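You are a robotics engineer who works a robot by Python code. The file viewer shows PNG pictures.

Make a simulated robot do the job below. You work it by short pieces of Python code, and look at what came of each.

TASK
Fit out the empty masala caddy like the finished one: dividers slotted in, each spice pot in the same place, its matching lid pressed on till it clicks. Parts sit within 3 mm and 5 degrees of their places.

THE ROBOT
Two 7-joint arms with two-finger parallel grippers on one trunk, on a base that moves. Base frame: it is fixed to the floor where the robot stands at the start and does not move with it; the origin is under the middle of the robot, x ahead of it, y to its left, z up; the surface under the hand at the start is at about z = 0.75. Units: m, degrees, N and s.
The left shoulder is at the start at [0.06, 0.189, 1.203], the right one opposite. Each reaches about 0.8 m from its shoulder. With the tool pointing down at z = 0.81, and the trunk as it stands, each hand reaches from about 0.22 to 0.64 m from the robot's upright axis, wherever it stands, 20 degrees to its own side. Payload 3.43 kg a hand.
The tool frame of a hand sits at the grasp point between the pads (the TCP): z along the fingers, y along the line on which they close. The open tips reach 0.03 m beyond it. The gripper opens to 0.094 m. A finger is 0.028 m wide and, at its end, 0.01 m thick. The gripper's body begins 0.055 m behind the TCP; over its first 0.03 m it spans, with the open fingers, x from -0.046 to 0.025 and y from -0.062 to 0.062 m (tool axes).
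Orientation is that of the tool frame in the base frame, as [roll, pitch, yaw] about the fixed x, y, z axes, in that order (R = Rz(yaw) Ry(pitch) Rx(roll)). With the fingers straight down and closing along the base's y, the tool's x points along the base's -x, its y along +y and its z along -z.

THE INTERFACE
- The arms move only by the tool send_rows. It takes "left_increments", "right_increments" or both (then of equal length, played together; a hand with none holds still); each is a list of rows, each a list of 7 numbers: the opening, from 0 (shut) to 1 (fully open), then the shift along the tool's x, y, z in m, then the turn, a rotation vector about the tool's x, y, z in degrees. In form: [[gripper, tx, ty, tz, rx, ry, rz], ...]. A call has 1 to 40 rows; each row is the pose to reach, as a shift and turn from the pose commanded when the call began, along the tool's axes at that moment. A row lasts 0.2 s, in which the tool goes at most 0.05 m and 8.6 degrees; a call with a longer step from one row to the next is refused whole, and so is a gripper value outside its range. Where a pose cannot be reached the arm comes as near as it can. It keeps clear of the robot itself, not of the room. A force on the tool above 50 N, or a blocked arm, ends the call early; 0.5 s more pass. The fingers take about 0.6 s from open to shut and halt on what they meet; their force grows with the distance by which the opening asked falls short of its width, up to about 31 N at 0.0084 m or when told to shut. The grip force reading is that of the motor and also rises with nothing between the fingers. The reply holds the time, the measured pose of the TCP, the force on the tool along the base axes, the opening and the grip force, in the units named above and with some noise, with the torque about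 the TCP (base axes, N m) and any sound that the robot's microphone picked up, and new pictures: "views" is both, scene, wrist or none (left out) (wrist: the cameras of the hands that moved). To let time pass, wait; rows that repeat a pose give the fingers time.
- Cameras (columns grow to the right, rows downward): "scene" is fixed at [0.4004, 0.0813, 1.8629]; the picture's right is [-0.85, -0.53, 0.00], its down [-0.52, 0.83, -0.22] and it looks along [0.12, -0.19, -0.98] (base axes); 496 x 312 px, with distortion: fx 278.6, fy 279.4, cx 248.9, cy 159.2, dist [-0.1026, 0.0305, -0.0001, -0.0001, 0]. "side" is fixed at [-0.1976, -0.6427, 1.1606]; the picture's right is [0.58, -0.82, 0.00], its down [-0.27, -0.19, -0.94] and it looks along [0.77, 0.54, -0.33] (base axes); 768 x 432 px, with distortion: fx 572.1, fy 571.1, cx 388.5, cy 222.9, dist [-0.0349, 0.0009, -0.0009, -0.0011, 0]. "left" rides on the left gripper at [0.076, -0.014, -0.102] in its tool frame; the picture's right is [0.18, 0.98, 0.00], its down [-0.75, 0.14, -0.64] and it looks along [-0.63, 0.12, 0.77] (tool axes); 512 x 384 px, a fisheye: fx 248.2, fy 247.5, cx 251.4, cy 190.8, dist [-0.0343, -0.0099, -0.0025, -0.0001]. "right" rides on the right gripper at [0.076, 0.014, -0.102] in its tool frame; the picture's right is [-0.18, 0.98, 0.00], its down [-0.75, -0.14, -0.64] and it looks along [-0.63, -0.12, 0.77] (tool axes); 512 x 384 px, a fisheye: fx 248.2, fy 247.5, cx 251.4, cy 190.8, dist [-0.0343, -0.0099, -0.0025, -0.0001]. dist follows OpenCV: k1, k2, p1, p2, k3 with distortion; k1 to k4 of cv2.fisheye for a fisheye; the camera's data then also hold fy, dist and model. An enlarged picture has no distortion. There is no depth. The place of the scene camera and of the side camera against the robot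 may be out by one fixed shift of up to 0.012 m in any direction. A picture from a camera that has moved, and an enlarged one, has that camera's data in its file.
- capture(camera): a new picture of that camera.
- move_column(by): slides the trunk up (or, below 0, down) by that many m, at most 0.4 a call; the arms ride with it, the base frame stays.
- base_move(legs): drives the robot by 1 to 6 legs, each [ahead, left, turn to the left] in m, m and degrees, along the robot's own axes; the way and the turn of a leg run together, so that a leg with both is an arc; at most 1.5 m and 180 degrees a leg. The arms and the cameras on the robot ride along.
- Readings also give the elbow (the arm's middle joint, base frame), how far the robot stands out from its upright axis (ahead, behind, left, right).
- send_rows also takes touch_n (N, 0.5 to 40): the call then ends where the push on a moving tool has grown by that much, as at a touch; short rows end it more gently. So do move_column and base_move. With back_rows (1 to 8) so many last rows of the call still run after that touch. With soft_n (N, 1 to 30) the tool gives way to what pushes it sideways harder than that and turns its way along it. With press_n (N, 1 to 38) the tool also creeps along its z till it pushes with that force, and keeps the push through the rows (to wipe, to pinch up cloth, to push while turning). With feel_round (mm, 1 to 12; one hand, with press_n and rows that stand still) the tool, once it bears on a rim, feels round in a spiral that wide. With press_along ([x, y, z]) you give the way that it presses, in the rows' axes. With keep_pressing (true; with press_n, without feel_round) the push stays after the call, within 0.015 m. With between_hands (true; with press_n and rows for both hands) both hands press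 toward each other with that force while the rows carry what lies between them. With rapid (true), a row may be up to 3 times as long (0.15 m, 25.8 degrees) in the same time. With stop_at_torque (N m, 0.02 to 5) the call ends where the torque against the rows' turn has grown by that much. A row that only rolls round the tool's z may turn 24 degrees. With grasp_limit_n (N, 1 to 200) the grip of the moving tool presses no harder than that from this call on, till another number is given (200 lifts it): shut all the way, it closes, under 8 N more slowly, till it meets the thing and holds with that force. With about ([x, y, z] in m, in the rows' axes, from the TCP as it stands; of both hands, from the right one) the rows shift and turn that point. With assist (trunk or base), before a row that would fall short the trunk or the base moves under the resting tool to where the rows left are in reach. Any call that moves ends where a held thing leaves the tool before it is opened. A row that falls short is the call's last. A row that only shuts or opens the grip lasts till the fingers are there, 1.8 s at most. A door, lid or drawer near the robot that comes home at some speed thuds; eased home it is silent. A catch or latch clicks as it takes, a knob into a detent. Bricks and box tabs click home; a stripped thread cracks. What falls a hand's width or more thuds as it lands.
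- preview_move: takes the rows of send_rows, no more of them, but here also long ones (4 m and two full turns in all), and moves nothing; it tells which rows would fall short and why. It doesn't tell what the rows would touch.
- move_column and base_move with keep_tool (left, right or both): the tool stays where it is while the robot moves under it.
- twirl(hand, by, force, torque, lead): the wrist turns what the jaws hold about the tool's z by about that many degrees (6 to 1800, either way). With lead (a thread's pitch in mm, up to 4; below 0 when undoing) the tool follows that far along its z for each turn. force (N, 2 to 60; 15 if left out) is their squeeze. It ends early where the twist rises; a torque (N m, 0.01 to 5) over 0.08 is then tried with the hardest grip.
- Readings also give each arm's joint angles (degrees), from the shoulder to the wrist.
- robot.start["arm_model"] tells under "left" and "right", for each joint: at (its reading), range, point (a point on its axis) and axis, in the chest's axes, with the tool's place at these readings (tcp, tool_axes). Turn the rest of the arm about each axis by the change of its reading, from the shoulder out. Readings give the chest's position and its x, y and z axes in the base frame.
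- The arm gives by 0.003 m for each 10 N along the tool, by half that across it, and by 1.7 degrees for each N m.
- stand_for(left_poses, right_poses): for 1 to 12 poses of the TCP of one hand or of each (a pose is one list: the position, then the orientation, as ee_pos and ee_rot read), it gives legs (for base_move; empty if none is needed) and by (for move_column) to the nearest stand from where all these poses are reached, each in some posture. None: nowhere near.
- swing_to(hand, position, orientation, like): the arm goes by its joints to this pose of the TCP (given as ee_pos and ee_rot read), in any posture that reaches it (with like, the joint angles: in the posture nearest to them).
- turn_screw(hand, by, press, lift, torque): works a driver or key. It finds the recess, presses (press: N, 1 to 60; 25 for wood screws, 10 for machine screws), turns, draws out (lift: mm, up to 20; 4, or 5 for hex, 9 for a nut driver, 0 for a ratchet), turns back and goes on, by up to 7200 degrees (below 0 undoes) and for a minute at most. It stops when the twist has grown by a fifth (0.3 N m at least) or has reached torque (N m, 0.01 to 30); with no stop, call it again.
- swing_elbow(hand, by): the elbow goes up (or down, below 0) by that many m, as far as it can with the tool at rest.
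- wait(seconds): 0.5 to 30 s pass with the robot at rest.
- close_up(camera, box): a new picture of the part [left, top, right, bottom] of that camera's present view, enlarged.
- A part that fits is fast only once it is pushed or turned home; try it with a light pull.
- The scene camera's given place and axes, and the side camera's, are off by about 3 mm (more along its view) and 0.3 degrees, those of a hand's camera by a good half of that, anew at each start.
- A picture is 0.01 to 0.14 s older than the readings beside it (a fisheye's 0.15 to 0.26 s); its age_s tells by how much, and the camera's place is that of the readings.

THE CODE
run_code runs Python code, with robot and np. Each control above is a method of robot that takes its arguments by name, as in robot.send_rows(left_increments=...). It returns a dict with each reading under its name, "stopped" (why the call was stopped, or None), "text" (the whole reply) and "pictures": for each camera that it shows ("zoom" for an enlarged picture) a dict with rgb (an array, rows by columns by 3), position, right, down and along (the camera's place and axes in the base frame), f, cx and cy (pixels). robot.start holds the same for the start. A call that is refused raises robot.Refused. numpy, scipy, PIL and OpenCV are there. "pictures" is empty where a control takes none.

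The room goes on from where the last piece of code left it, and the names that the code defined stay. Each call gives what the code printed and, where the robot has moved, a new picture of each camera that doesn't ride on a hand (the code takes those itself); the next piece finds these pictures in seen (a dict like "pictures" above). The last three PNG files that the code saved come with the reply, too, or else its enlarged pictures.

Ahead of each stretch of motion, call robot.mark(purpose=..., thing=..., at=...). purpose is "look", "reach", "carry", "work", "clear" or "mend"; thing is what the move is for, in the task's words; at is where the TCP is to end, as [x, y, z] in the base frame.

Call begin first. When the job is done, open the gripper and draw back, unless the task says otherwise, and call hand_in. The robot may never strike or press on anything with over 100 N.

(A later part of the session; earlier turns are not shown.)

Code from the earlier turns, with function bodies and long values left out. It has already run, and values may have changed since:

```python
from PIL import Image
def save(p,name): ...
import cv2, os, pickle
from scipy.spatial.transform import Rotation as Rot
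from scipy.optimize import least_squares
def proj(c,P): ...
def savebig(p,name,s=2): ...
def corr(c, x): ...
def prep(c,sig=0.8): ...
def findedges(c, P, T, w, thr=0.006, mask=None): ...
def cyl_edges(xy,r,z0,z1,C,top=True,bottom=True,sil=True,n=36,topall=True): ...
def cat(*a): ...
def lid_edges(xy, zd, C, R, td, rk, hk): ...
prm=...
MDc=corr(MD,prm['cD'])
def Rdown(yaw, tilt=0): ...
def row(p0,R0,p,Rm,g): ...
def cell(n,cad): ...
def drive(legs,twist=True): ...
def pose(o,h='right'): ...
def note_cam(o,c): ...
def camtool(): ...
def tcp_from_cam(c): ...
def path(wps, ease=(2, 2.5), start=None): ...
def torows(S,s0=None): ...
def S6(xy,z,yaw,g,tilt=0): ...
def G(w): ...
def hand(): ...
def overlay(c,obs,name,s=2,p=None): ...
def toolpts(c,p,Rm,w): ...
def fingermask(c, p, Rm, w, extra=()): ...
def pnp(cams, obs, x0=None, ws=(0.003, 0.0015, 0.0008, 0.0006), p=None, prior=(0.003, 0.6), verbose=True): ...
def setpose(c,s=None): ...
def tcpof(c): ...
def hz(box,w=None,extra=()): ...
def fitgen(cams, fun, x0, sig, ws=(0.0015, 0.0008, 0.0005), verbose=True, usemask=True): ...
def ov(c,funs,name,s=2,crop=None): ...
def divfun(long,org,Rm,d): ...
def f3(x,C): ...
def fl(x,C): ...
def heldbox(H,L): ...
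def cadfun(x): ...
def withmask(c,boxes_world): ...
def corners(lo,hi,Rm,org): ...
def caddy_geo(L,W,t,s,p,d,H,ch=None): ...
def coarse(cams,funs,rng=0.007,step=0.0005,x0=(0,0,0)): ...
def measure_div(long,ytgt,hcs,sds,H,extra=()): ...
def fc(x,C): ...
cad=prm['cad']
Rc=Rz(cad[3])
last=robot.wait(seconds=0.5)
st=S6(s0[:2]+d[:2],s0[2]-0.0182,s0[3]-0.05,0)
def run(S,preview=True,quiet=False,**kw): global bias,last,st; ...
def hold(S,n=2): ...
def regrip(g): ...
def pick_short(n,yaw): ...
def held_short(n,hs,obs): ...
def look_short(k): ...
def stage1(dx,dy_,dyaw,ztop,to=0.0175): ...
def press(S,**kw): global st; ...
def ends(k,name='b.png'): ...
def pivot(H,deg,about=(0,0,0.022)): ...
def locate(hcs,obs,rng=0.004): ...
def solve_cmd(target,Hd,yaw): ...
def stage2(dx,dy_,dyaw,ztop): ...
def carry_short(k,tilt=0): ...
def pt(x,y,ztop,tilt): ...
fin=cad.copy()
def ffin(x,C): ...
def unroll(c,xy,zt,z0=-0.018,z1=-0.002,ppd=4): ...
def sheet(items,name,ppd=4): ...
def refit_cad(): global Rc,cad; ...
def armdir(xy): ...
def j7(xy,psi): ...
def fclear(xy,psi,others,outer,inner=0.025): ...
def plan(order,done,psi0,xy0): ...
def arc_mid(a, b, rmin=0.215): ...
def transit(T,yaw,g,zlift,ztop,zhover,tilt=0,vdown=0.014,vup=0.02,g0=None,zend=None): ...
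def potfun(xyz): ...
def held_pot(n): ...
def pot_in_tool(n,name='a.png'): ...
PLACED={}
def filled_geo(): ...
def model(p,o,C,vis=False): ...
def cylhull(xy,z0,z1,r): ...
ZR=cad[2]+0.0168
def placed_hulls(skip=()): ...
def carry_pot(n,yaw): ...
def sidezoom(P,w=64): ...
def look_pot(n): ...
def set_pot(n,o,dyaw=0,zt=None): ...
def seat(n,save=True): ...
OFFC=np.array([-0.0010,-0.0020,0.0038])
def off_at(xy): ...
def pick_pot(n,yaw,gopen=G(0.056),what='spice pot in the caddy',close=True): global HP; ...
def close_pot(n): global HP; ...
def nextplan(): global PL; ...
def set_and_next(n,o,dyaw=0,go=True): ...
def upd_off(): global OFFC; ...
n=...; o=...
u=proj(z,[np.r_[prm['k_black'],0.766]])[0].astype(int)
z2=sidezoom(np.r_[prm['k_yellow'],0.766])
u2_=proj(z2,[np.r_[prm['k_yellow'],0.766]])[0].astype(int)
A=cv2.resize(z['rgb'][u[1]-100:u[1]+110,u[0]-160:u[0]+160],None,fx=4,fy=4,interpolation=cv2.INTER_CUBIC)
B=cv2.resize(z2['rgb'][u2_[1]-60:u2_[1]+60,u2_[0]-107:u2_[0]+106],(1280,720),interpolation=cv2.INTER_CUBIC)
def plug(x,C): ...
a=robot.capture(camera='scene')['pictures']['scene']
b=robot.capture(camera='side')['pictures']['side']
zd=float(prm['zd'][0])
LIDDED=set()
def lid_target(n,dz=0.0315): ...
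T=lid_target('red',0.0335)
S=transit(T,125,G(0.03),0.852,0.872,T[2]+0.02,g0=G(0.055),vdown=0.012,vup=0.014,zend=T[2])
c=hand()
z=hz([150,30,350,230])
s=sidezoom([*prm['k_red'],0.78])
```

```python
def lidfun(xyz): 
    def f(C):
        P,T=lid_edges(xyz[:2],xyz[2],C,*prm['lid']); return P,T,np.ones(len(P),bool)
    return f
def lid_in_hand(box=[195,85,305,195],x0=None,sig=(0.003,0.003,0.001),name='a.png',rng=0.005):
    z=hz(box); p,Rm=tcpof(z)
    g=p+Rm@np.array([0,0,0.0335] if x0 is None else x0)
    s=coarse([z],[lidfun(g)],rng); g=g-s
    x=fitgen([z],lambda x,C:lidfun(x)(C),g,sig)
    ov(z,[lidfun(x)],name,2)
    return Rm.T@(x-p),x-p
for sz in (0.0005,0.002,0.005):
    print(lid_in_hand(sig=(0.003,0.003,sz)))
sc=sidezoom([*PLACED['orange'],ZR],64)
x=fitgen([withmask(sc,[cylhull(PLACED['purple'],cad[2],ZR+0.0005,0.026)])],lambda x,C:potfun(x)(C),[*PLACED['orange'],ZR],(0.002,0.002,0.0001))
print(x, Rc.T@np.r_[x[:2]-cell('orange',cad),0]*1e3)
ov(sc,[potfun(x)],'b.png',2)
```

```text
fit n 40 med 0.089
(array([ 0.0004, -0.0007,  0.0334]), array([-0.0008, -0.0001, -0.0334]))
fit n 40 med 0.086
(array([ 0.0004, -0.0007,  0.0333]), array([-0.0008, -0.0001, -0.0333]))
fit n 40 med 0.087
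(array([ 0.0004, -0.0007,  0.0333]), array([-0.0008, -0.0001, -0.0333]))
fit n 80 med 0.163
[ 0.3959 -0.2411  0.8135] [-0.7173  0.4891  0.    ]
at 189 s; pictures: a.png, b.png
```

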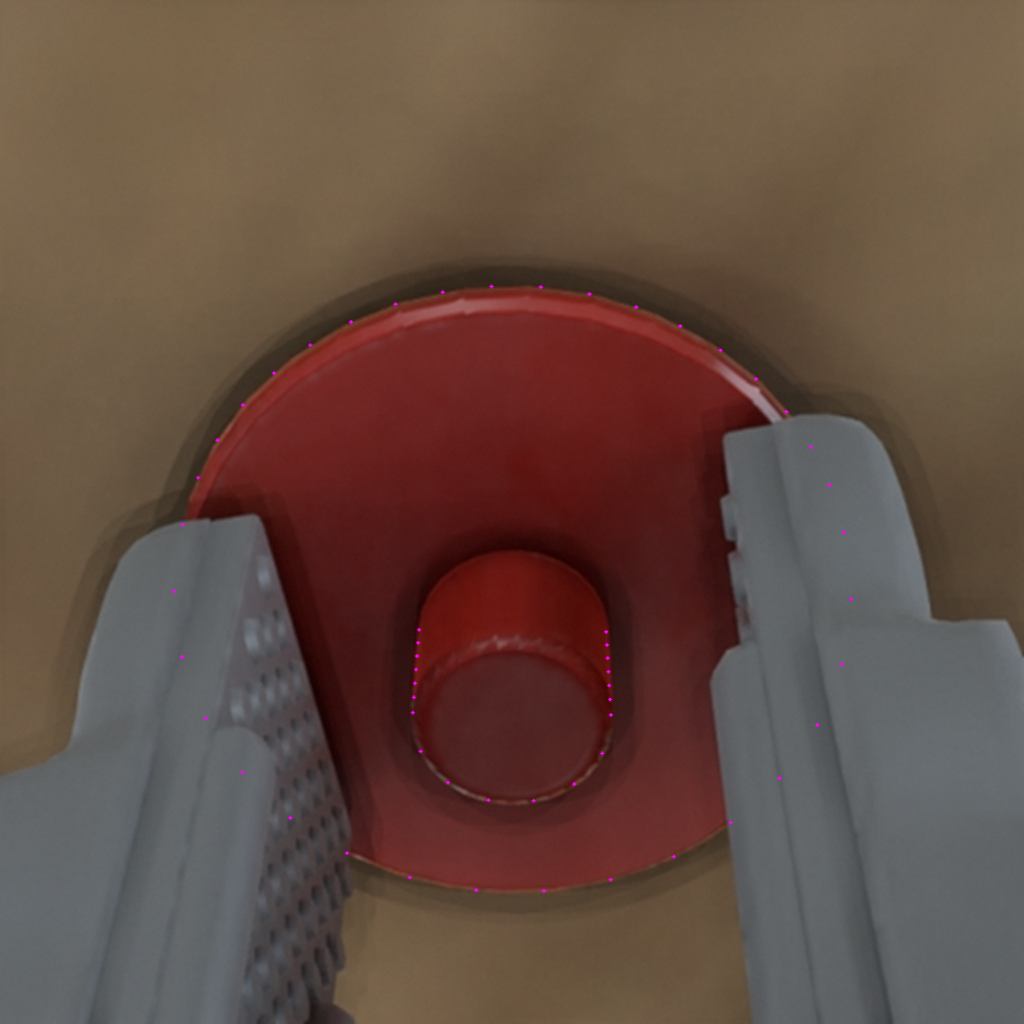

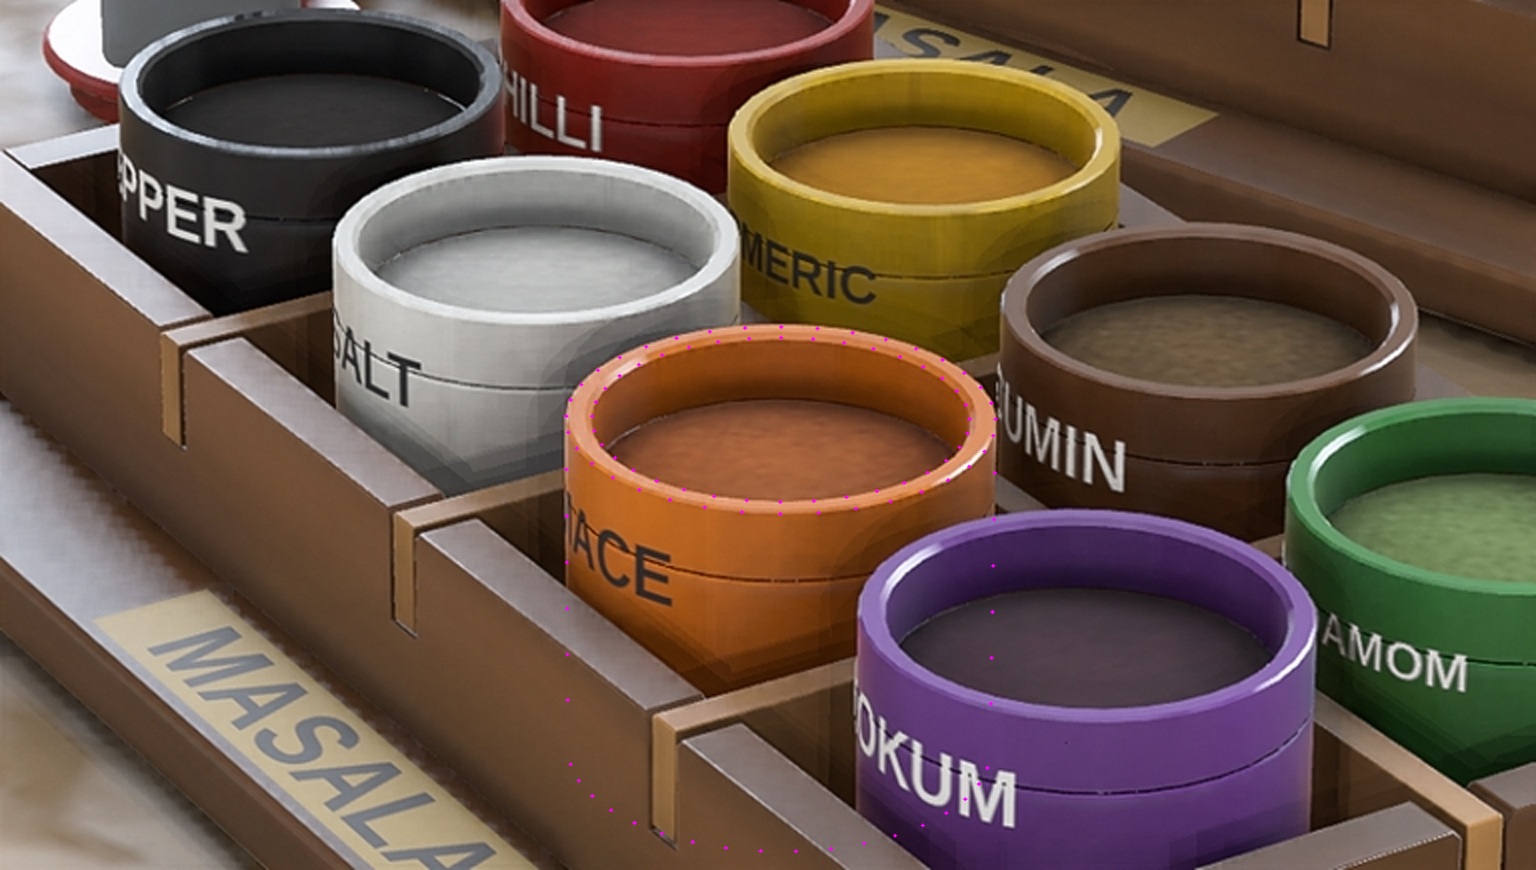

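```python
def close_knob(d=(0,0,0),w=0.006):
    a=st.copy(); a[:3]+=np.array(d)*0.6; a[5]=G(0.022)
    b=st.copy(); b[:3]+=np.array(d); b[5]=G(0.015)
    c=b.copy(); c[5]=G(w)
    return run([a,b,c],preview=False)
robot.mark(purpose='reach',thing='red lid',at=[float(v) for v in st[:3]+[0,0,-0.0013]])
close_knob((-0.0005,0,-0.0013))
LH,_=lid_in_hand(sig=(0.003,0.003,0.002),x0=[0,0,0.032]); print(LH)
```

```text
rows 3 t 190.1 cmd [  0.5396  -0.0368   0.7944 125.       0.       0.0638] err mm [-2.3 -2.2  4.7] deg [-0.39  0.21 -0.  ] F [0.5, 0.2, -0.6] open 0.0126 gf 23.4 j [42.2, 20.6, 79.4, 76.4, -5.0, 3.6, 53.4] chest z 1.1846
fit n 21 med 0.081
[0.0018 0.0003 0.0333]
at 190 s; pictures: scene, side, a.png
```

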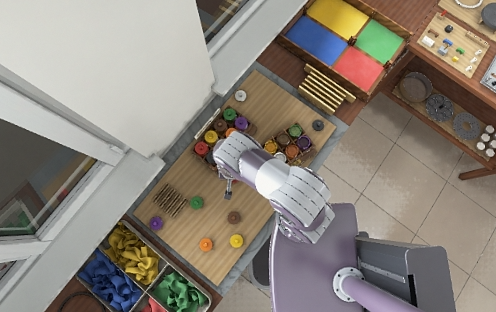

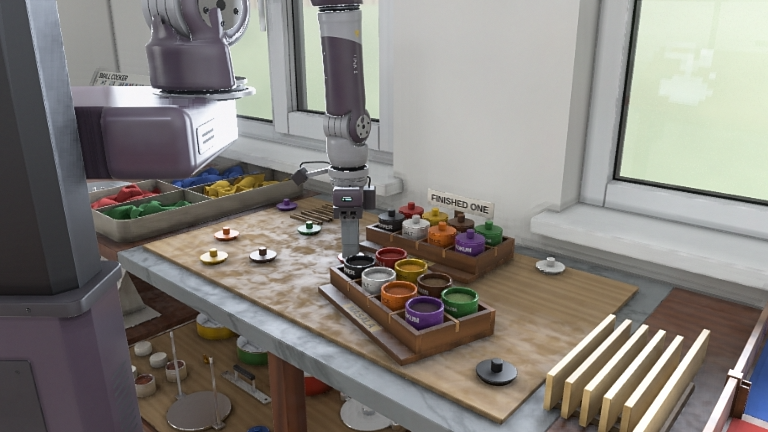

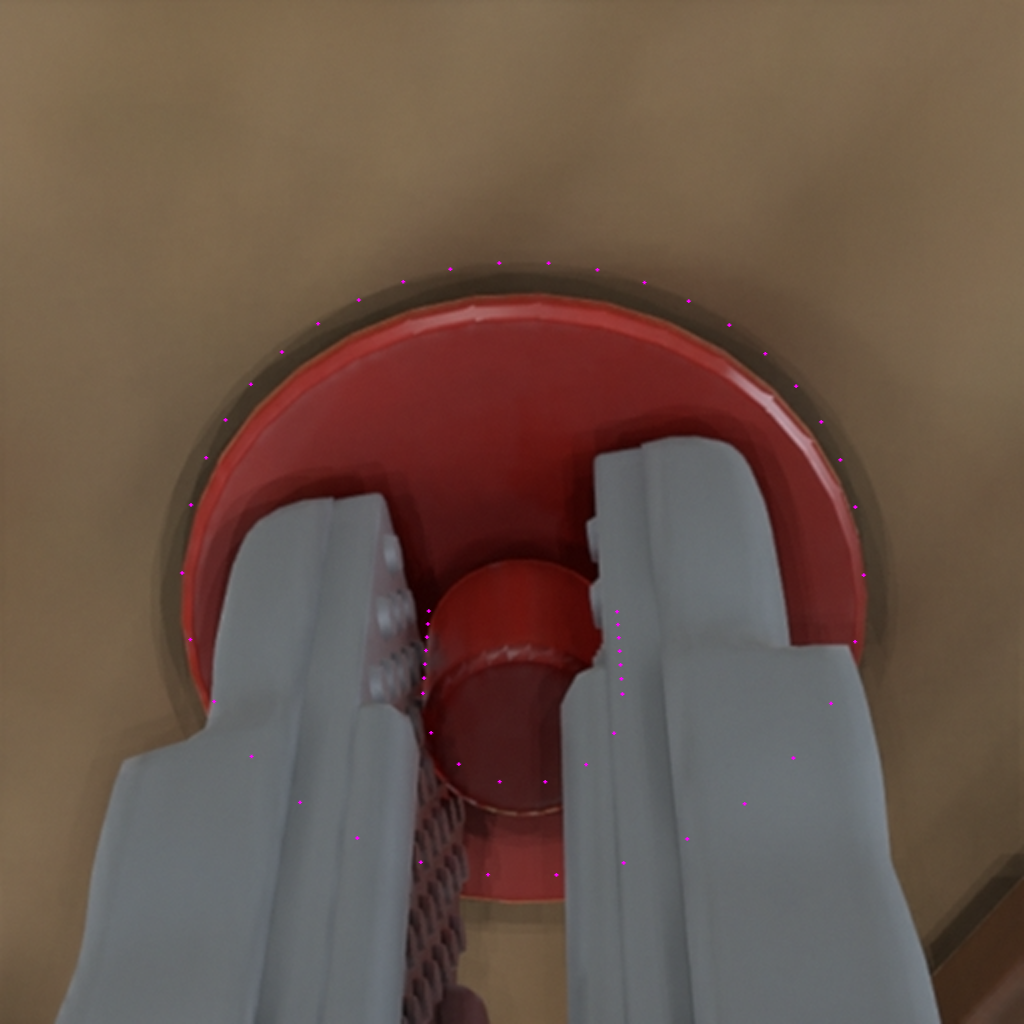

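```python
FM=np.ones((512,512),np.uint8)
for poly in ([(200,715),(208,600),(235,520),(300,488),(394,484),(425,620),(430,720),(474,800),(476,1024),(50,1024),(112,756)],[(586,448),(700,428),(765,476),(799,636),(864,636),(950,1024),(556,1024),(552,686),(591,648),(579,520)]):
    cv2.fillPoly(FM,[(np.array(poly)/2).astype(np.int32)],0)
FM=FM>0
def lid2(xyz):
    def f(C):
        R,td,rk,hk=prm['lid']; d=C[:2]-xyz[:2]; a0=np.arctan2(d[1],d[0])
        P,T=cat(cyl_edges(xyz[:2],R,xyz[2]-td,xyz[2],C,sil=False,topall=False,n=96),cyl_edges(xyz[:2],rk,xyz[2],xyz[2]+hk,C,n=24,bottom=False,topall=False,sil=False))
        return P,T,np.ones(len(P),bool)
    return f
def lid_held(name='a.png',x0=(0,0,0.0325),rng=0.002):
    z=hz([195,85,305,195]); z['mask']=FM; p,Rm=tcpof(z)
    g=p+Rm@np.array(x0); g=g-coarse([z],[lid2(g)],rng,step=0.00025)
    x=fitgen([z],lambda x,C:lid2(x)(C),g,(0.002,0.002,0.0015),ws=(0.0008,0.0005,0.0004))
    if name: ov(z,[lid2(x)],name,2)
    return Rm.T@(x-p)
LH=lid_held(); print(LH)
```

```text
fit n 66 med 0.041
[0.0004 0.0001 0.0318]
at 190 s; pictures: a.png
```

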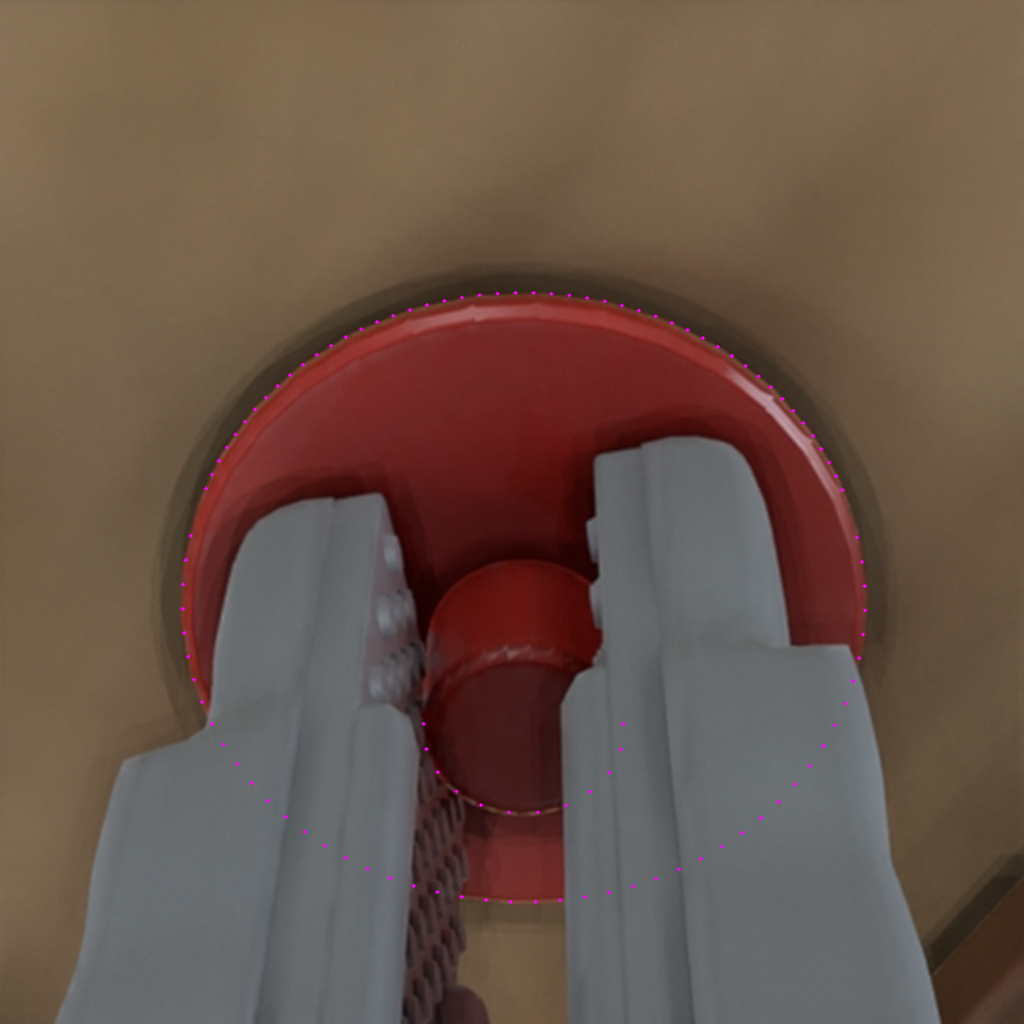

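```python
ZL=0.8165
def lid_carry(n,yaw,ztop=0.872,gap=0.005,zlift=None):
    Rm=Rdown(yaw); T=np.r_[PLACED[n],ZR+0.0082+gap]-Rm@LH-OFFC
    S=transit(T,yaw,st[5],st[2]+0.05 if zlift is None else zlift,ztop,T[2],vdown=0.01,vup=0.025)
    return T,S
def lid_hover(n,save=True):
    global LH
    LH=lid_held(name=None,x0=LH,rng=0.001)
    hs=[hz([100,0,400,250]),hz([170,50,330,210]),hz([60,20,230,220]),hz([280,10,440,200])]
    p0,Rm=tcpof(hs[0]); L0=p0+Rm@LH
    hl=[cylhull(L0[:2],L0[2]-0.009,L0[2]+0.001,0.0265)]+[h-OFFC for h in placed_hulls()]
    x=locate([withmask(h,hl) for h in hs],['cadf']); cs=[corr(h,x) for h in hs]
    p,Rm=tcpof(cs[0]); La=p+Rm@LH
    sv=sidezoom(np.r_[PLACED[n],ZR+0.005],48); sv['mask']=fingermask(sv,p,Rm,last['right_opening'])
    def disc(x,C):
        P,T=cyl_edges(x[:2],prm['lid'][0],x[2]-prm['lid'][1],x[2],C,sil=False,topall=False,n=72); return P,T,np.ones(len(P),bool)
    Lb=fitgen([sv],disc,La,[.001,.001,.001],ws=(0.001,0.0006,0.0004),verbose=False)
    def rim(x,C):
        P,T=cat(cyl_edges(x[:2],0.0249,x[2],x[2],C,bottom=False,sil=False,n=72),cyl_edges(x[:2],0.0219,x[2],x[2],C,bottom=False,sil=False,n=72)); return P,T,np.ones(len(P),bool)
    g=np.r_[PLACED[n],ZR]
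    lh=[cylhull(La[:2],La[2]-0.0035,La[2]+0.001,0.0256),cylhull(La[:2],La[2]-0.009,La[2],0.0225)]
    Pa=fitgen([withmask(c,lh) for c in cs[:2]],rim,g,[.001,.001,.0001],ws=(0.001,0.0006,0.0004),verbose=False)
    Pb=fitgen([withmask(sv,lh)],rim,g,[.001,.001,.0001],ws=(0.001,0.0006,0.0004),verbose=False)
    f=lambda v:np.round((v-g)*1e3,2)
    print('LH',np.round(LH*1e3,2),'| lid hand',f(La),'lid side',f(Lb),'| pot hand',f(Pa),'pot side',f(Pb),'| model-cmd',np.round((p-st[:3])*1e3,2),'tilt',np.round(Rot.from_matrix(Rm@Rdown(st[3]).T).as_rotvec(degrees=True),2))
    if save:
        ov(cs[1],[lambda C:disc(La,C),lambda C:rim(Pa,C),lambda C:model(prm,'cadf',C,True)],'a.png',1.6); ov(sv,[lambda C:disc(Lb,C),lambda C:rim(Pb,C)],'b.png',1.4)
    return La,Lb,Pa,Pb,p-st[:3]
T,S=lid_carry('red',125,ztop=0.874)
print(np.round(S,4))
robot.mark(purpose='carry',thing='red lid',at=[float(v) for v in T])
run(hold(S,2))
M=lid_hover('red')
```

```text
[[  0.5396  -0.0368   0.8008 125.       0.       0.0638]
 [  0.5396  -0.0368   0.8196 125.       0.       0.0638]
 [  0.5394  -0.0375   0.8449 125.       0.       0.0638]
 [  0.5322  -0.0573   0.8717 125.       0.       0.0638]
 [  0.5172  -0.0985   0.8719 125.       0.       0.0638]
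 [  0.5032  -0.1371   0.8691 125.       0.       0.0638]
 [  0.4988  -0.1494   0.8614 125.       0.       0.0638]
 [  0.4975  -0.1529   0.8567 125.       0.       0.0638]
 [  0.497   -0.1541   0.8551 125.       0.       0.0638]]
rows 11 t 192.4 cmd [  0.497   -0.1541   0.8551 125.       0.       0.0638] err mm [-2.6 -3.3  4.7] deg [-0.31  0.27 -0.  ] F [0.1, -0.7, -0.2] open 0.0126 gf 23.0 j [70.2, 7.8, 75.7, 87.6, -1.9, 8.7, 22.4] chest z 1.1872
fit n 66 med 0.041
pnp n 358 med 0.149 shift [-1.32 -1.83  3.87] turn [-0.5  -0.02 -0.07]
LH [ 0.4   0.32 31.6 ] | lid hand [-0.65  0.34 14.58] lid side [-0.19  0.16 14.77] | pot hand [ 0.27 -1.    0.  ] pot side [ 0.1  -0.66 -0.  ] | model-cmd [-1.36 -2.76  4.52] tilt [-0.5  -0.02 -0.07]
at 192 s; pictures: scene, side, a.png, b.png
```

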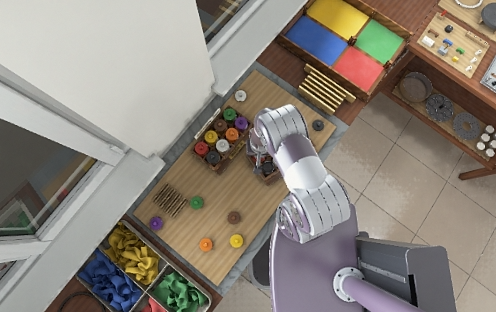

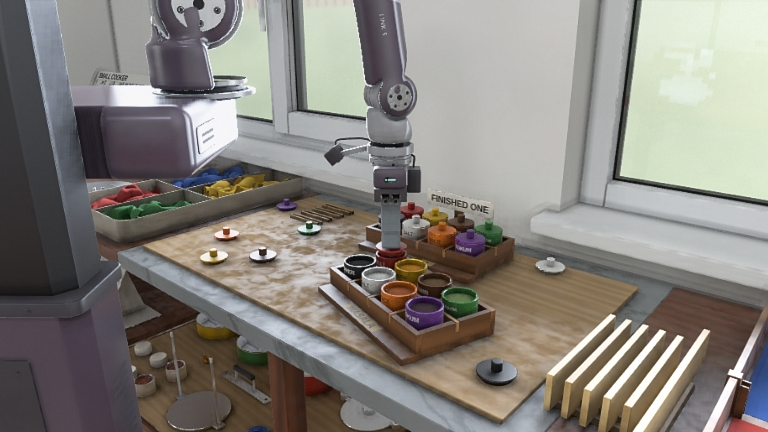

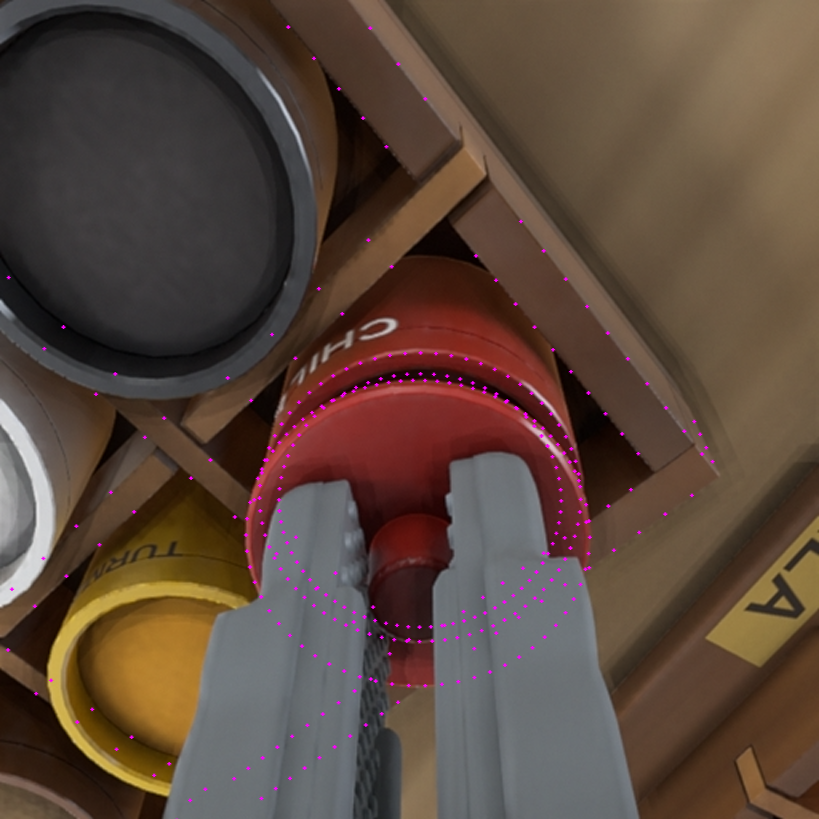

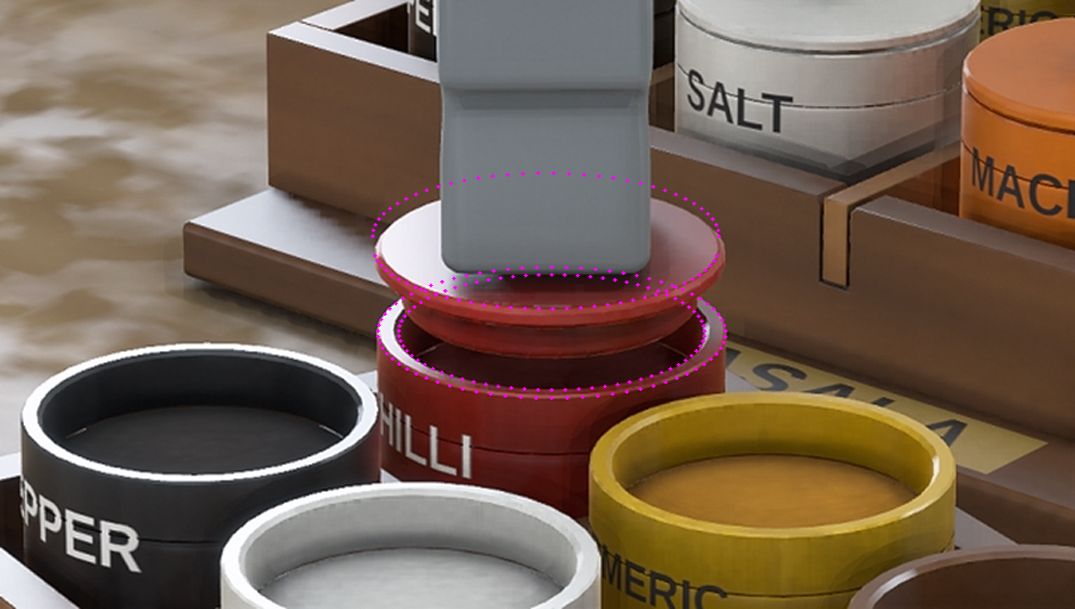

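```python
def disc(x,C,n=72):
    P,T=cyl_edges(x[:2],prm['lid'][0],x[2]-prm['lid'][1],x[2],C,sil=False,topall=False,n=n); return P,T,np.ones(len(P),bool)
def rim(x,C):
    P,T=cat(cyl_edges(x[:2],0.0249,x[2],x[2],C,bottom=False,sil=False,n=72),cyl_edges(x[:2],0.0219,x[2],x[2],C,bottom=False,sil=False,n=72)); return P,T,np.ones(len(P),bool)
sv=sidezoom(np.r_[PLACED['red'],ZR+0.005],32); save(sv,'c.png')
La=M[0]
for dz,nm in ((-0.002,'a.png'),):
    ov(sv,[lambda C:disc(La+[0,0,dz],C)],nm,2)
# same model on a finished lid, for reference
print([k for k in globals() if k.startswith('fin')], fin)
```

```text
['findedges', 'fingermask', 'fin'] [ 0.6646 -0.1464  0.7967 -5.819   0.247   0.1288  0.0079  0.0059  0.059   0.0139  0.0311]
at 192 s; pictures: c.png, a.png
```

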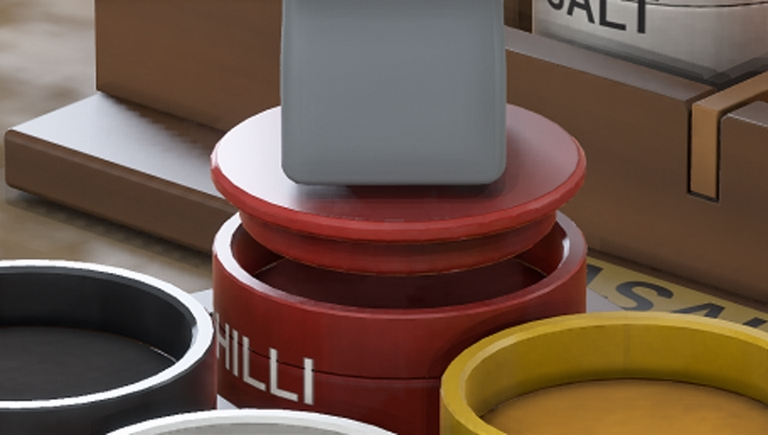

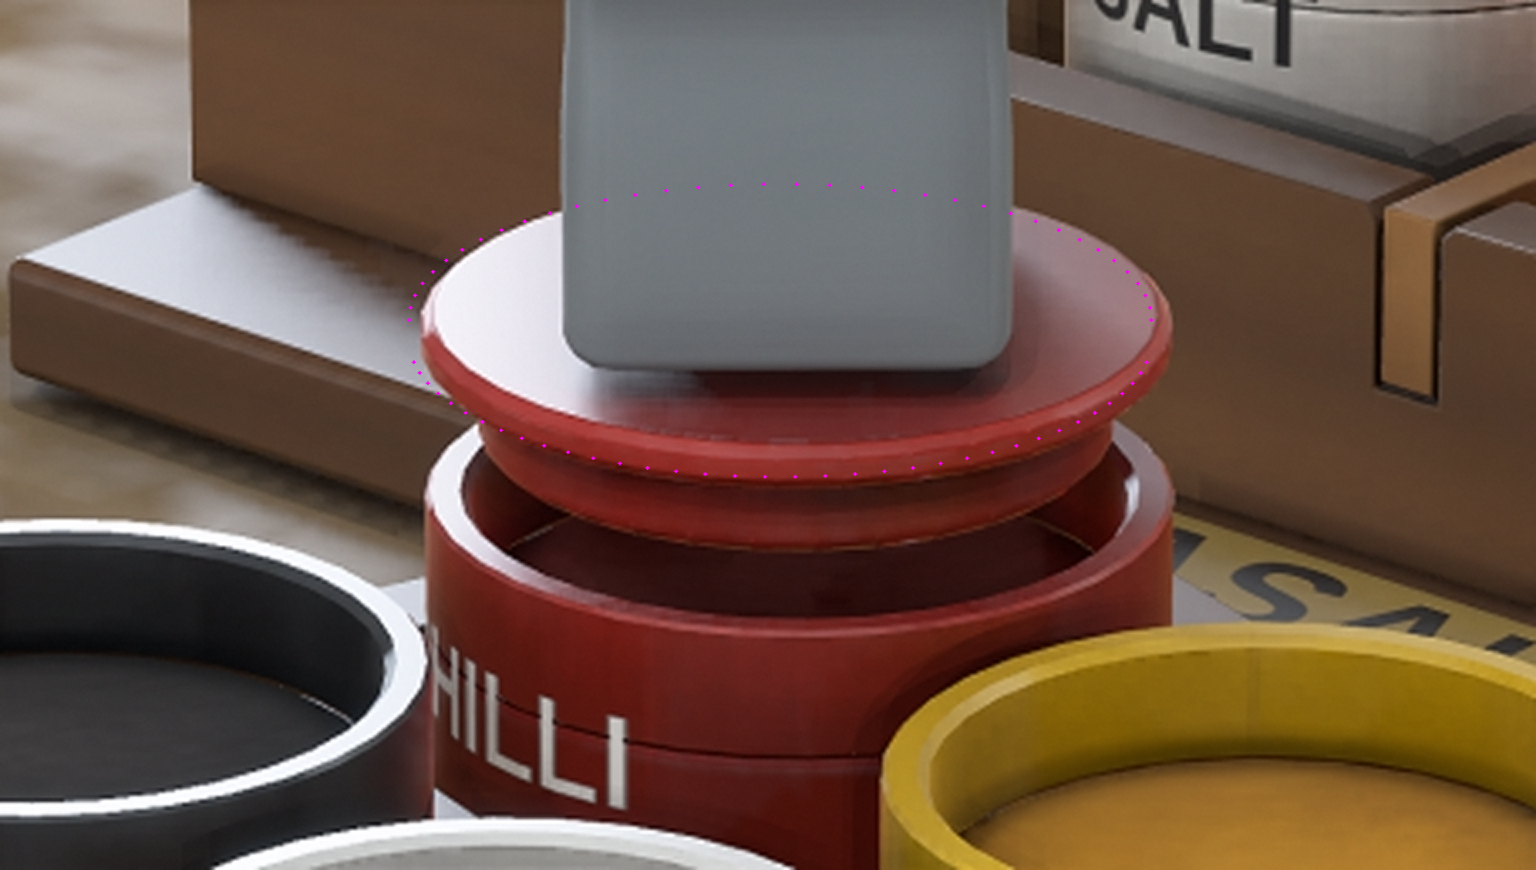

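```python
def edge_score(c,P,T):
    im=cv2.GaussianBlur(np.sqrt(c['rgb'].astype(np.float32)/255),(0,0),1.2) if '_g' not in c else None
    if im is not None: c['_g']=(cv2.Sobel(im,cv2.CV_32F,1,0)/8*1.2,cv2.Sobel(im,cv2.CV_32F,0,1)/8*1.2)
    gx,gy=c['_g']; uv=proj(c,P); t=proj(c,P+T*1e-4)-uv; t/=np.linalg.norm(t,axis=1,keepdims=True)+1e-12; H,W=gx.shape[:2]
    u=np.clip(np.round(uv[:,0]),0,W-1).astype(int); v=np.clip(np.round(uv[:,1]),0,H-1).astype(int)
    e=np.linalg.norm(gx[v,u]*(-t[:,1:2])+gy[v,u]*t[:,0:1],axis=1)
    return (np.minimum(e,0.025)*(c['mask'][v,u] if 'mask' in c else 1)).sum()
def lid3(x,C):
    R=prm['lid'][0]
    P,T=cat(cyl_edges(x[:2],R,x[2]-0.0018,x[2],C,sil=False,topall=False,n=96),cyl_edges(x[:2],0.0206,x[2]-0.0082,x[2],C,top=False,sil=False,n=40)); return P,T,np.ones(len(P),bool)
def lid_rel(n,save=True,plug=True):
    global LH
    LH=lid_held(name=None,x0=LH,rng=0.001)
    h=hz([190,75,310,195]); p0,Rm=tcpof(h); L0=p0+Rm@LH; g=np.r_[PLACED[n],ZR]; Lg=L0+OFFC
    sv=sidezoom(np.r_[PLACED[n],ZR+0.005],36); sv['mask']=fingermask(sv,p0+OFFC,Rm,last['right_opening']); C=sv['position']
    e=np.array(sv['right']); lf=lid3 if plug else disc
    gr=[(a,b) for a in np.arange(-0.003,0.00301,0.00025) for b in np.arange(-0.003,0.00301,0.0002)]
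    sc=[edge_score(sv,*lf(Lg+a*e+[0,0,b],C)[:2]) for a,b in gr]; a,b=gr[int(np.argmax(sc))]; L=Lg+a*e+[0,0,b]; P=g.copy()
    front=[q for m,q in zip(PLACED,[cylhull(PLACED[m],cad[2],ZR+(0.003 if m in LIDDED else 0),0.0255) for m in PLACED]) if m!=n and np.linalg.norm(PLACED[m]-C[:2])<np.linalg.norm(PLACED[n]-C[:2])-0.01]
    front+=[cylhull(PLACED[m],ZR,ZR+0.017,0.008) for m in LIDDED if m!=n and np.linalg.norm(PLACED[m]-C[:2])<np.linalg.norm(PLACED[n]-C[:2])-0.01]
    sv=withmask(sv,front); prep(sv); prep(h)
    lh=lambda L:[cylhull(L[:2],L[2]-0.003,L[2]+0.0005,0.0254),cylhull(L[:2],L[2]-0.0088,L[2],0.022)]
    # slide the hand picture's estimate first
    hm=withmask(h,lh(L0)); Ch=h['position']
    gr=[(a,b) for a in np.arange(-0.003,0.00301,0.00025) for b in np.arange(-0.0008,0.00081,0.0002)]
    dn=np.array([sv['along'][0],sv['along'][1],sv['along'][2]]); ds=(L-C)/np.linalg.norm(L-C); ds/=np.linalg.norm(ds[:2])
    sc=[edge_score(hm,*rim(P-(L+a*ds+b*e)+L0,Ch)[:2]) for a,b in gr]; a,b=gr[int(np.argmax(sc))]; L=L+a*ds
    x=np.r_[L,P[:2]]; x0=np.r_[Lg,g[:2]]; sig=np.array([.002,.002,.002,.0005,.0005])
    F=[(sv,lambda x:lf(x[:3],C),lambda x:sv['mask']),(sv,lambda x:rim(np.r_[x[3:],ZR],C),lambda x:withmask(sv,lh(x[:3]))['mask']),(h,lambda x:rim(np.r_[x[3:],ZR]-x[:3]+L0,Ch),lambda x:hm['mask'])]
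    for w in (0.0008,0.0005,0.0004):
        Ms=[]
        for c,f,mk in F:
            Pp,Tt,_=f(x); d=((Pp-c['position'])@c['along']).mean()
            uv,nn,s_,ok=findedges(c,Pp,Tt,max(2,w*c['f']/d),mask=mk(x)); Ms.append((c,f,np.where(ok)[0],uv[ok],nn[ok],(np.minimum(s_/0.03,1)**.5*d/c['f']/0.00025)[ok]))
        def rr(z):
            o=[z]
            for c,f,i,uv,nn,wt in Ms:
                if len(i): ee=((proj(c,f(x0+z*sig)[0][i])-uv)*nn).sum(1)*wt; o.append(np.sign(ee)*np.sqrt(np.log1p(ee*ee)))
            return np.concatenate(o)
        s=least_squares(rr,(x-x0)/sig); x=x0+s.x*sig
    print('n',[len(m[2]) for m in Ms],'med',np.round(np.median(np.abs(s.fun[5:]))*.25,3),'LH',np.round(LH*1e3,2),'lid-pot mm',np.round((x[:3]-np.r_[x[3:],ZR])*1e3,2),'pot-cell',np.round(Rc.T@np.r_[x[3:]-cell(n,cad),0]*1e3,2)[:2],'model-cmd',np.round((x[:3]-L0)*1e3,2))
    if save:
        ov(h,[lambda C_:F[2][1](x),lambda C_:disc(L0,C_)],'a.png',1.5); ov(sv,[lambda C_:F[0][1](x),lambda C_:F[1][1](x)],'b.png',1.4)
    return x[:3],x[3:],x[:3]-L0
M=lid_rel('red')
```

```text
fit n 66 med 0.04
Traceback (most recent call last):
  File "code82", line 45, in <module>
    M=lid_rel('red')
  File "code82", line 27, in lid_rel
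    sc=[edge_score(hm,*rim(P-(L+a*ds+b*e)+L0,Ch)[:2]) for a,b in gr]; a,b=gr[int(np.argmax(sc))]; L=L+a*ds
        ~~~~~~~~~~^^^^^^^^^^^^^^^^^^^^^^^^^^^^^^^^^^^
  File "code82", line 4, in edge_score
    gx,gy=c['_g']; uv=proj(c,P); t=proj(c,P+T*1e-4)-uv; t/=np.linalg.norm(t,axis=1,keepdims=True)+1e-12; H,W=gx.shape[:2]
    ^^^^^
ValueError: too many values to unpack (expected 2)
at 192 s; pictures: 635_zoom.png, 636_zoom.png, 637_zoom.png
```

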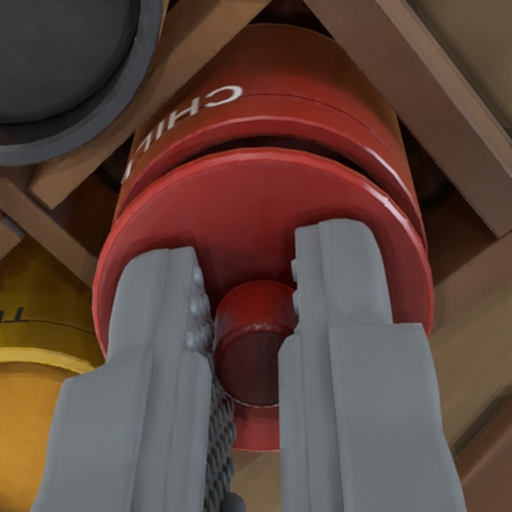

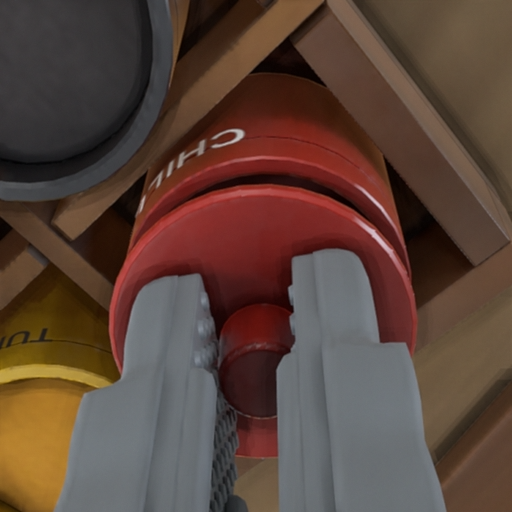

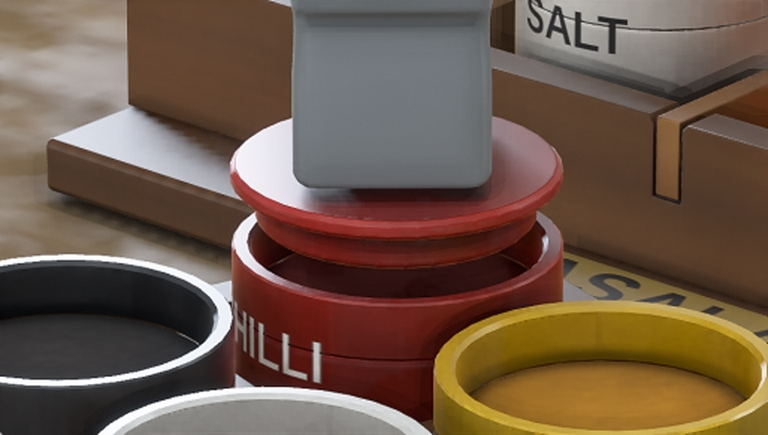

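```python
def edge_score(c,P,T):
    if '_sob' not in c:
        im=cv2.GaussianBlur(np.sqrt(c['rgb'].astype(np.float32)/255),(0,0),1.2); c['_sob']=(cv2.Sobel(im,cv2.CV_32F,1,0)/8*1.2,cv2.Sobel(im,cv2.CV_32F,0,1)/8*1.2)
    gx,gy=c['_sob']; uv=proj(c,P); t=proj(c,P+T*1e-4)-uv; t/=np.linalg.norm(t,axis=1,keepdims=True)+1e-12; H,W=gx.shape[:2]
    u=np.clip(np.round(uv[:,0]),0,W-1).astype(int); v=np.clip(np.round(uv[:,1]),0,H-1).astype(int)
    e=np.linalg.norm(gx[v,u]*(-t[:,1:2])+gy[v,u]*t[:,0:1],axis=1)
    return (np.minimum(e,0.025)*(c['mask'][v,u] if 'mask' in c else 1)).sum()
M=lid_rel('red')
```

```text
fit n 66 med 0.038
n [94, 84, 31] med 0.068 LH [ 0.41  0.32 31.58] lid-pot mm [-0.76  0.   12.9 ] pot-cell [-1.03 -0.85] model-cmd [-1.35 -4.16  2.83]
at 192 s; pictures: a.png, b.png
```

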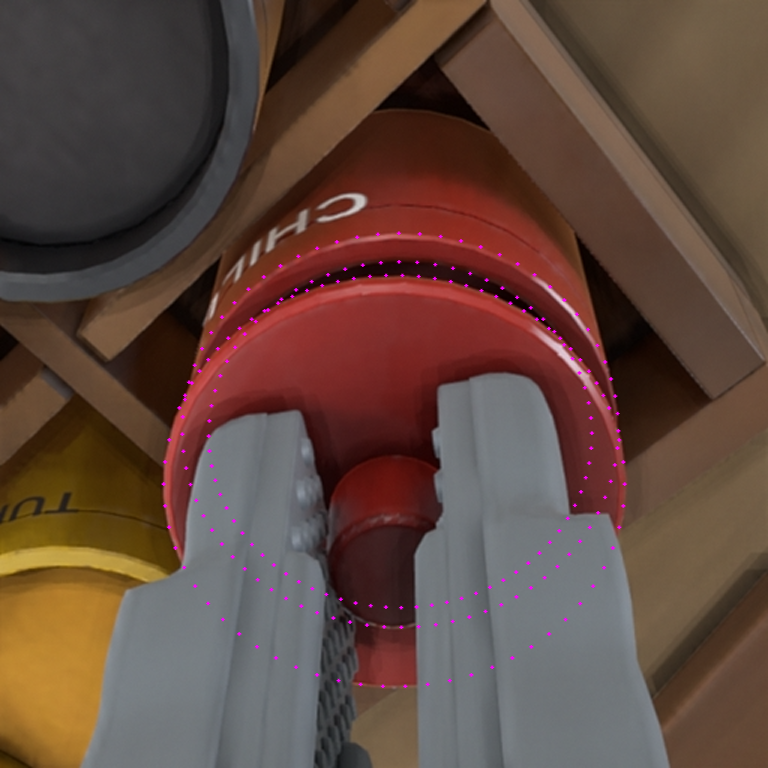

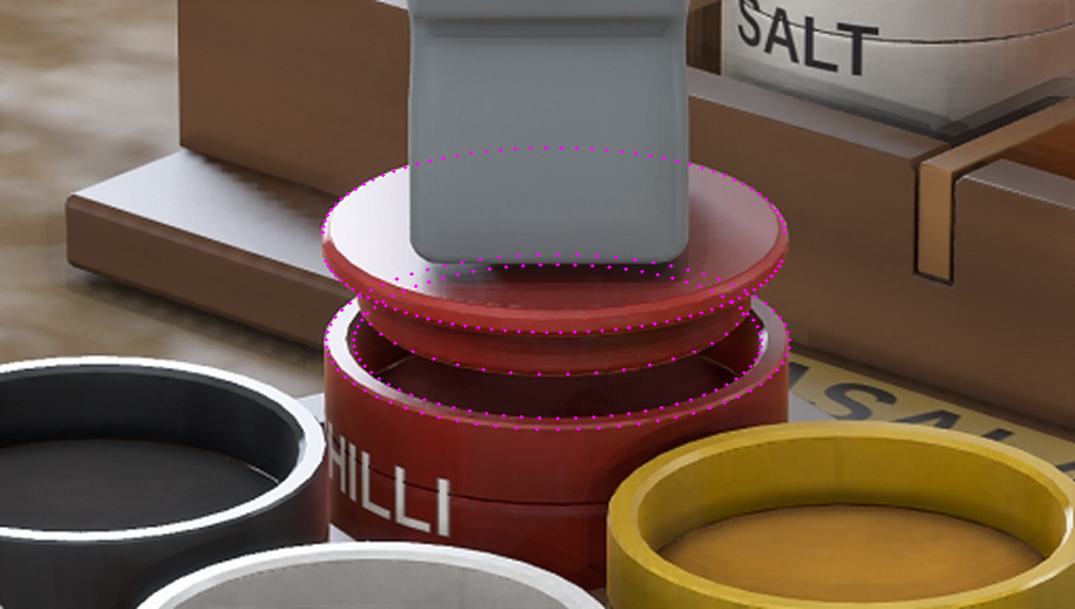

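```python
def lower_rows(d,depth,first=0.004):
    a=st.copy(); a[:2]+=np.array(d)*0.7; a[2]-=0.002
    b=st.copy(); b[:2]+=d; b[2]-=first
    S=[a,b]; z=b[2]; zend=st[2]-depth
    while z>zend+1e-6:
        z=max(zend,z-0.002); c=b.copy(); c[2]=z; S.append(c)
    return np.array(S)
Z0=st[2]; L,P,_=M
S=lower_rows((P-L[:2])*0.9,0.0125)
robot.mark(purpose='carry',thing='red lid',at=[float(v) for v in S[-1][:3]+[0,0,0.0026]])
run(S,touch_n=3)
print('travel',Z0-st[2],last['right_wrist_torque'])
sv=sidezoom(np.r_[PLACED['red'],ZR+0.005],36); save(sv,'b.png'); h=hz([190,75,310,195]); save(h,'a.png')
```

```text
rows 7 t 194.3 cmd [  0.4977  -0.1541   0.8454 125.       0.       0.0638] err mm [-1.9 -3.1  4.6] deg [-0.31  0.27 -0.  ] F [0.3, 0.1, -0.6] open 0.0126 gf 22.4 j [70.1, 9.9, 76.3, 86.1, -2.1, 7.7, 22.7] chest z 1.1872
  >> ['heard: snap', "stopped in row 7 (right hand): the force on the tool changed by as much as was asked; the commanded pose now lies on the row's line, as far along as the tool got"]
travel 0.009720000000000062 [0.01, 0.05, 0.0]
at 194 s; pictures: scene, side, b.png, a.png
```

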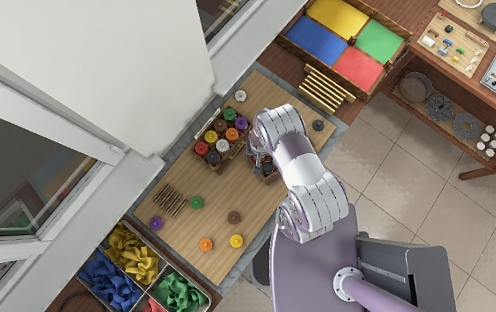

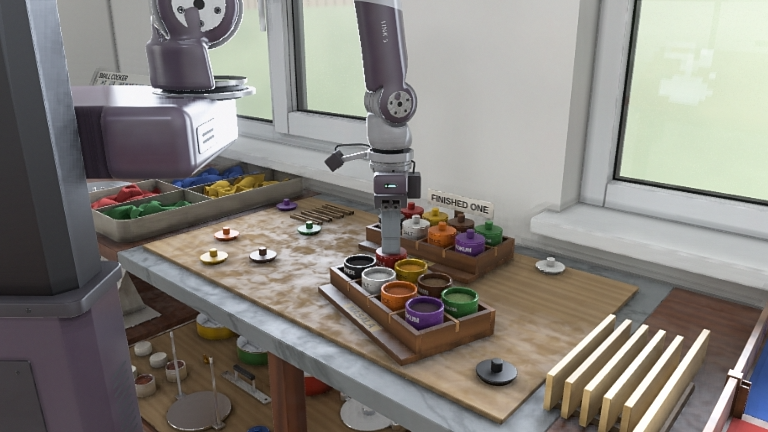

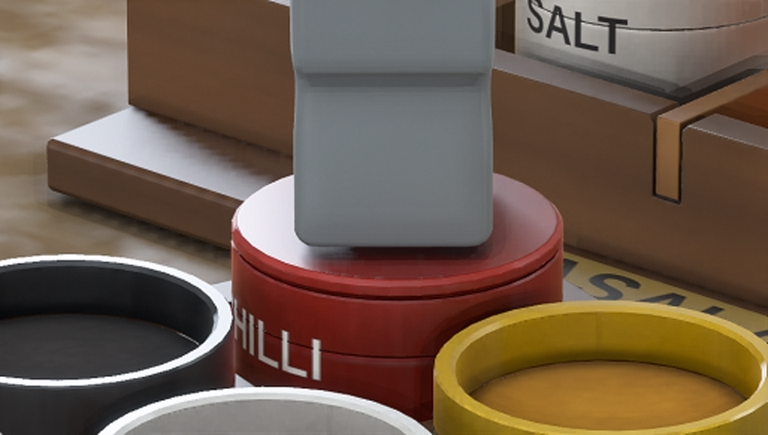

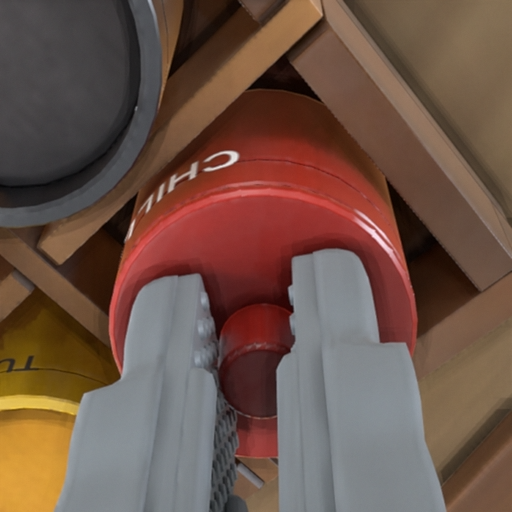

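```python
S=np.array([st+[0,0,-0.002*i,0,0,0] for i in range(1,5)])
robot.mark(purpose='work',thing='red lid',at=[float(v) for v in st[:3]])
Z1=st[2]
run(S,touch_n=12)
print('travel',Z1-st[2],last['right_wrist_torque'])
sv=sidezoom(np.r_[PLACED['red'],ZR+0.005],36); save(sv,'a.png')
sv=sidezoom(np.r_[cell('purple',fin),ZR+0.005],36); save(sv,'b.png')
LH2=lid_held(name=None,x0=LH,rng=0.001); print(LH2)
```

```text
rows 4 t 195.5 cmd [  0.4977  -0.1541   0.8444 125.       0.       0.0638] err mm [ 0.1 -3.5  4.6] deg [-0.44 -0.07 -0.1 ] F [-0.7, -0.5, 2.0] open 0.0126 gf 22.3 j [69.9, 10.1, 76.2, 85.9, -2.3, 7.6, 23.1] chest z 1.1871
  >> ["stopped in row 4 (right hand): the force on the tool changed by as much as was asked; the commanded pose now lies on the row's line, as far along as the tool got"]
travel 0.0010000000000000009 [-0.07, -0.06, -0.04]
fit n 63 med 0.058
[-0.0004  0.0001  0.0318]
at 196 s; pictures: scene, side, a.png, b.png
```

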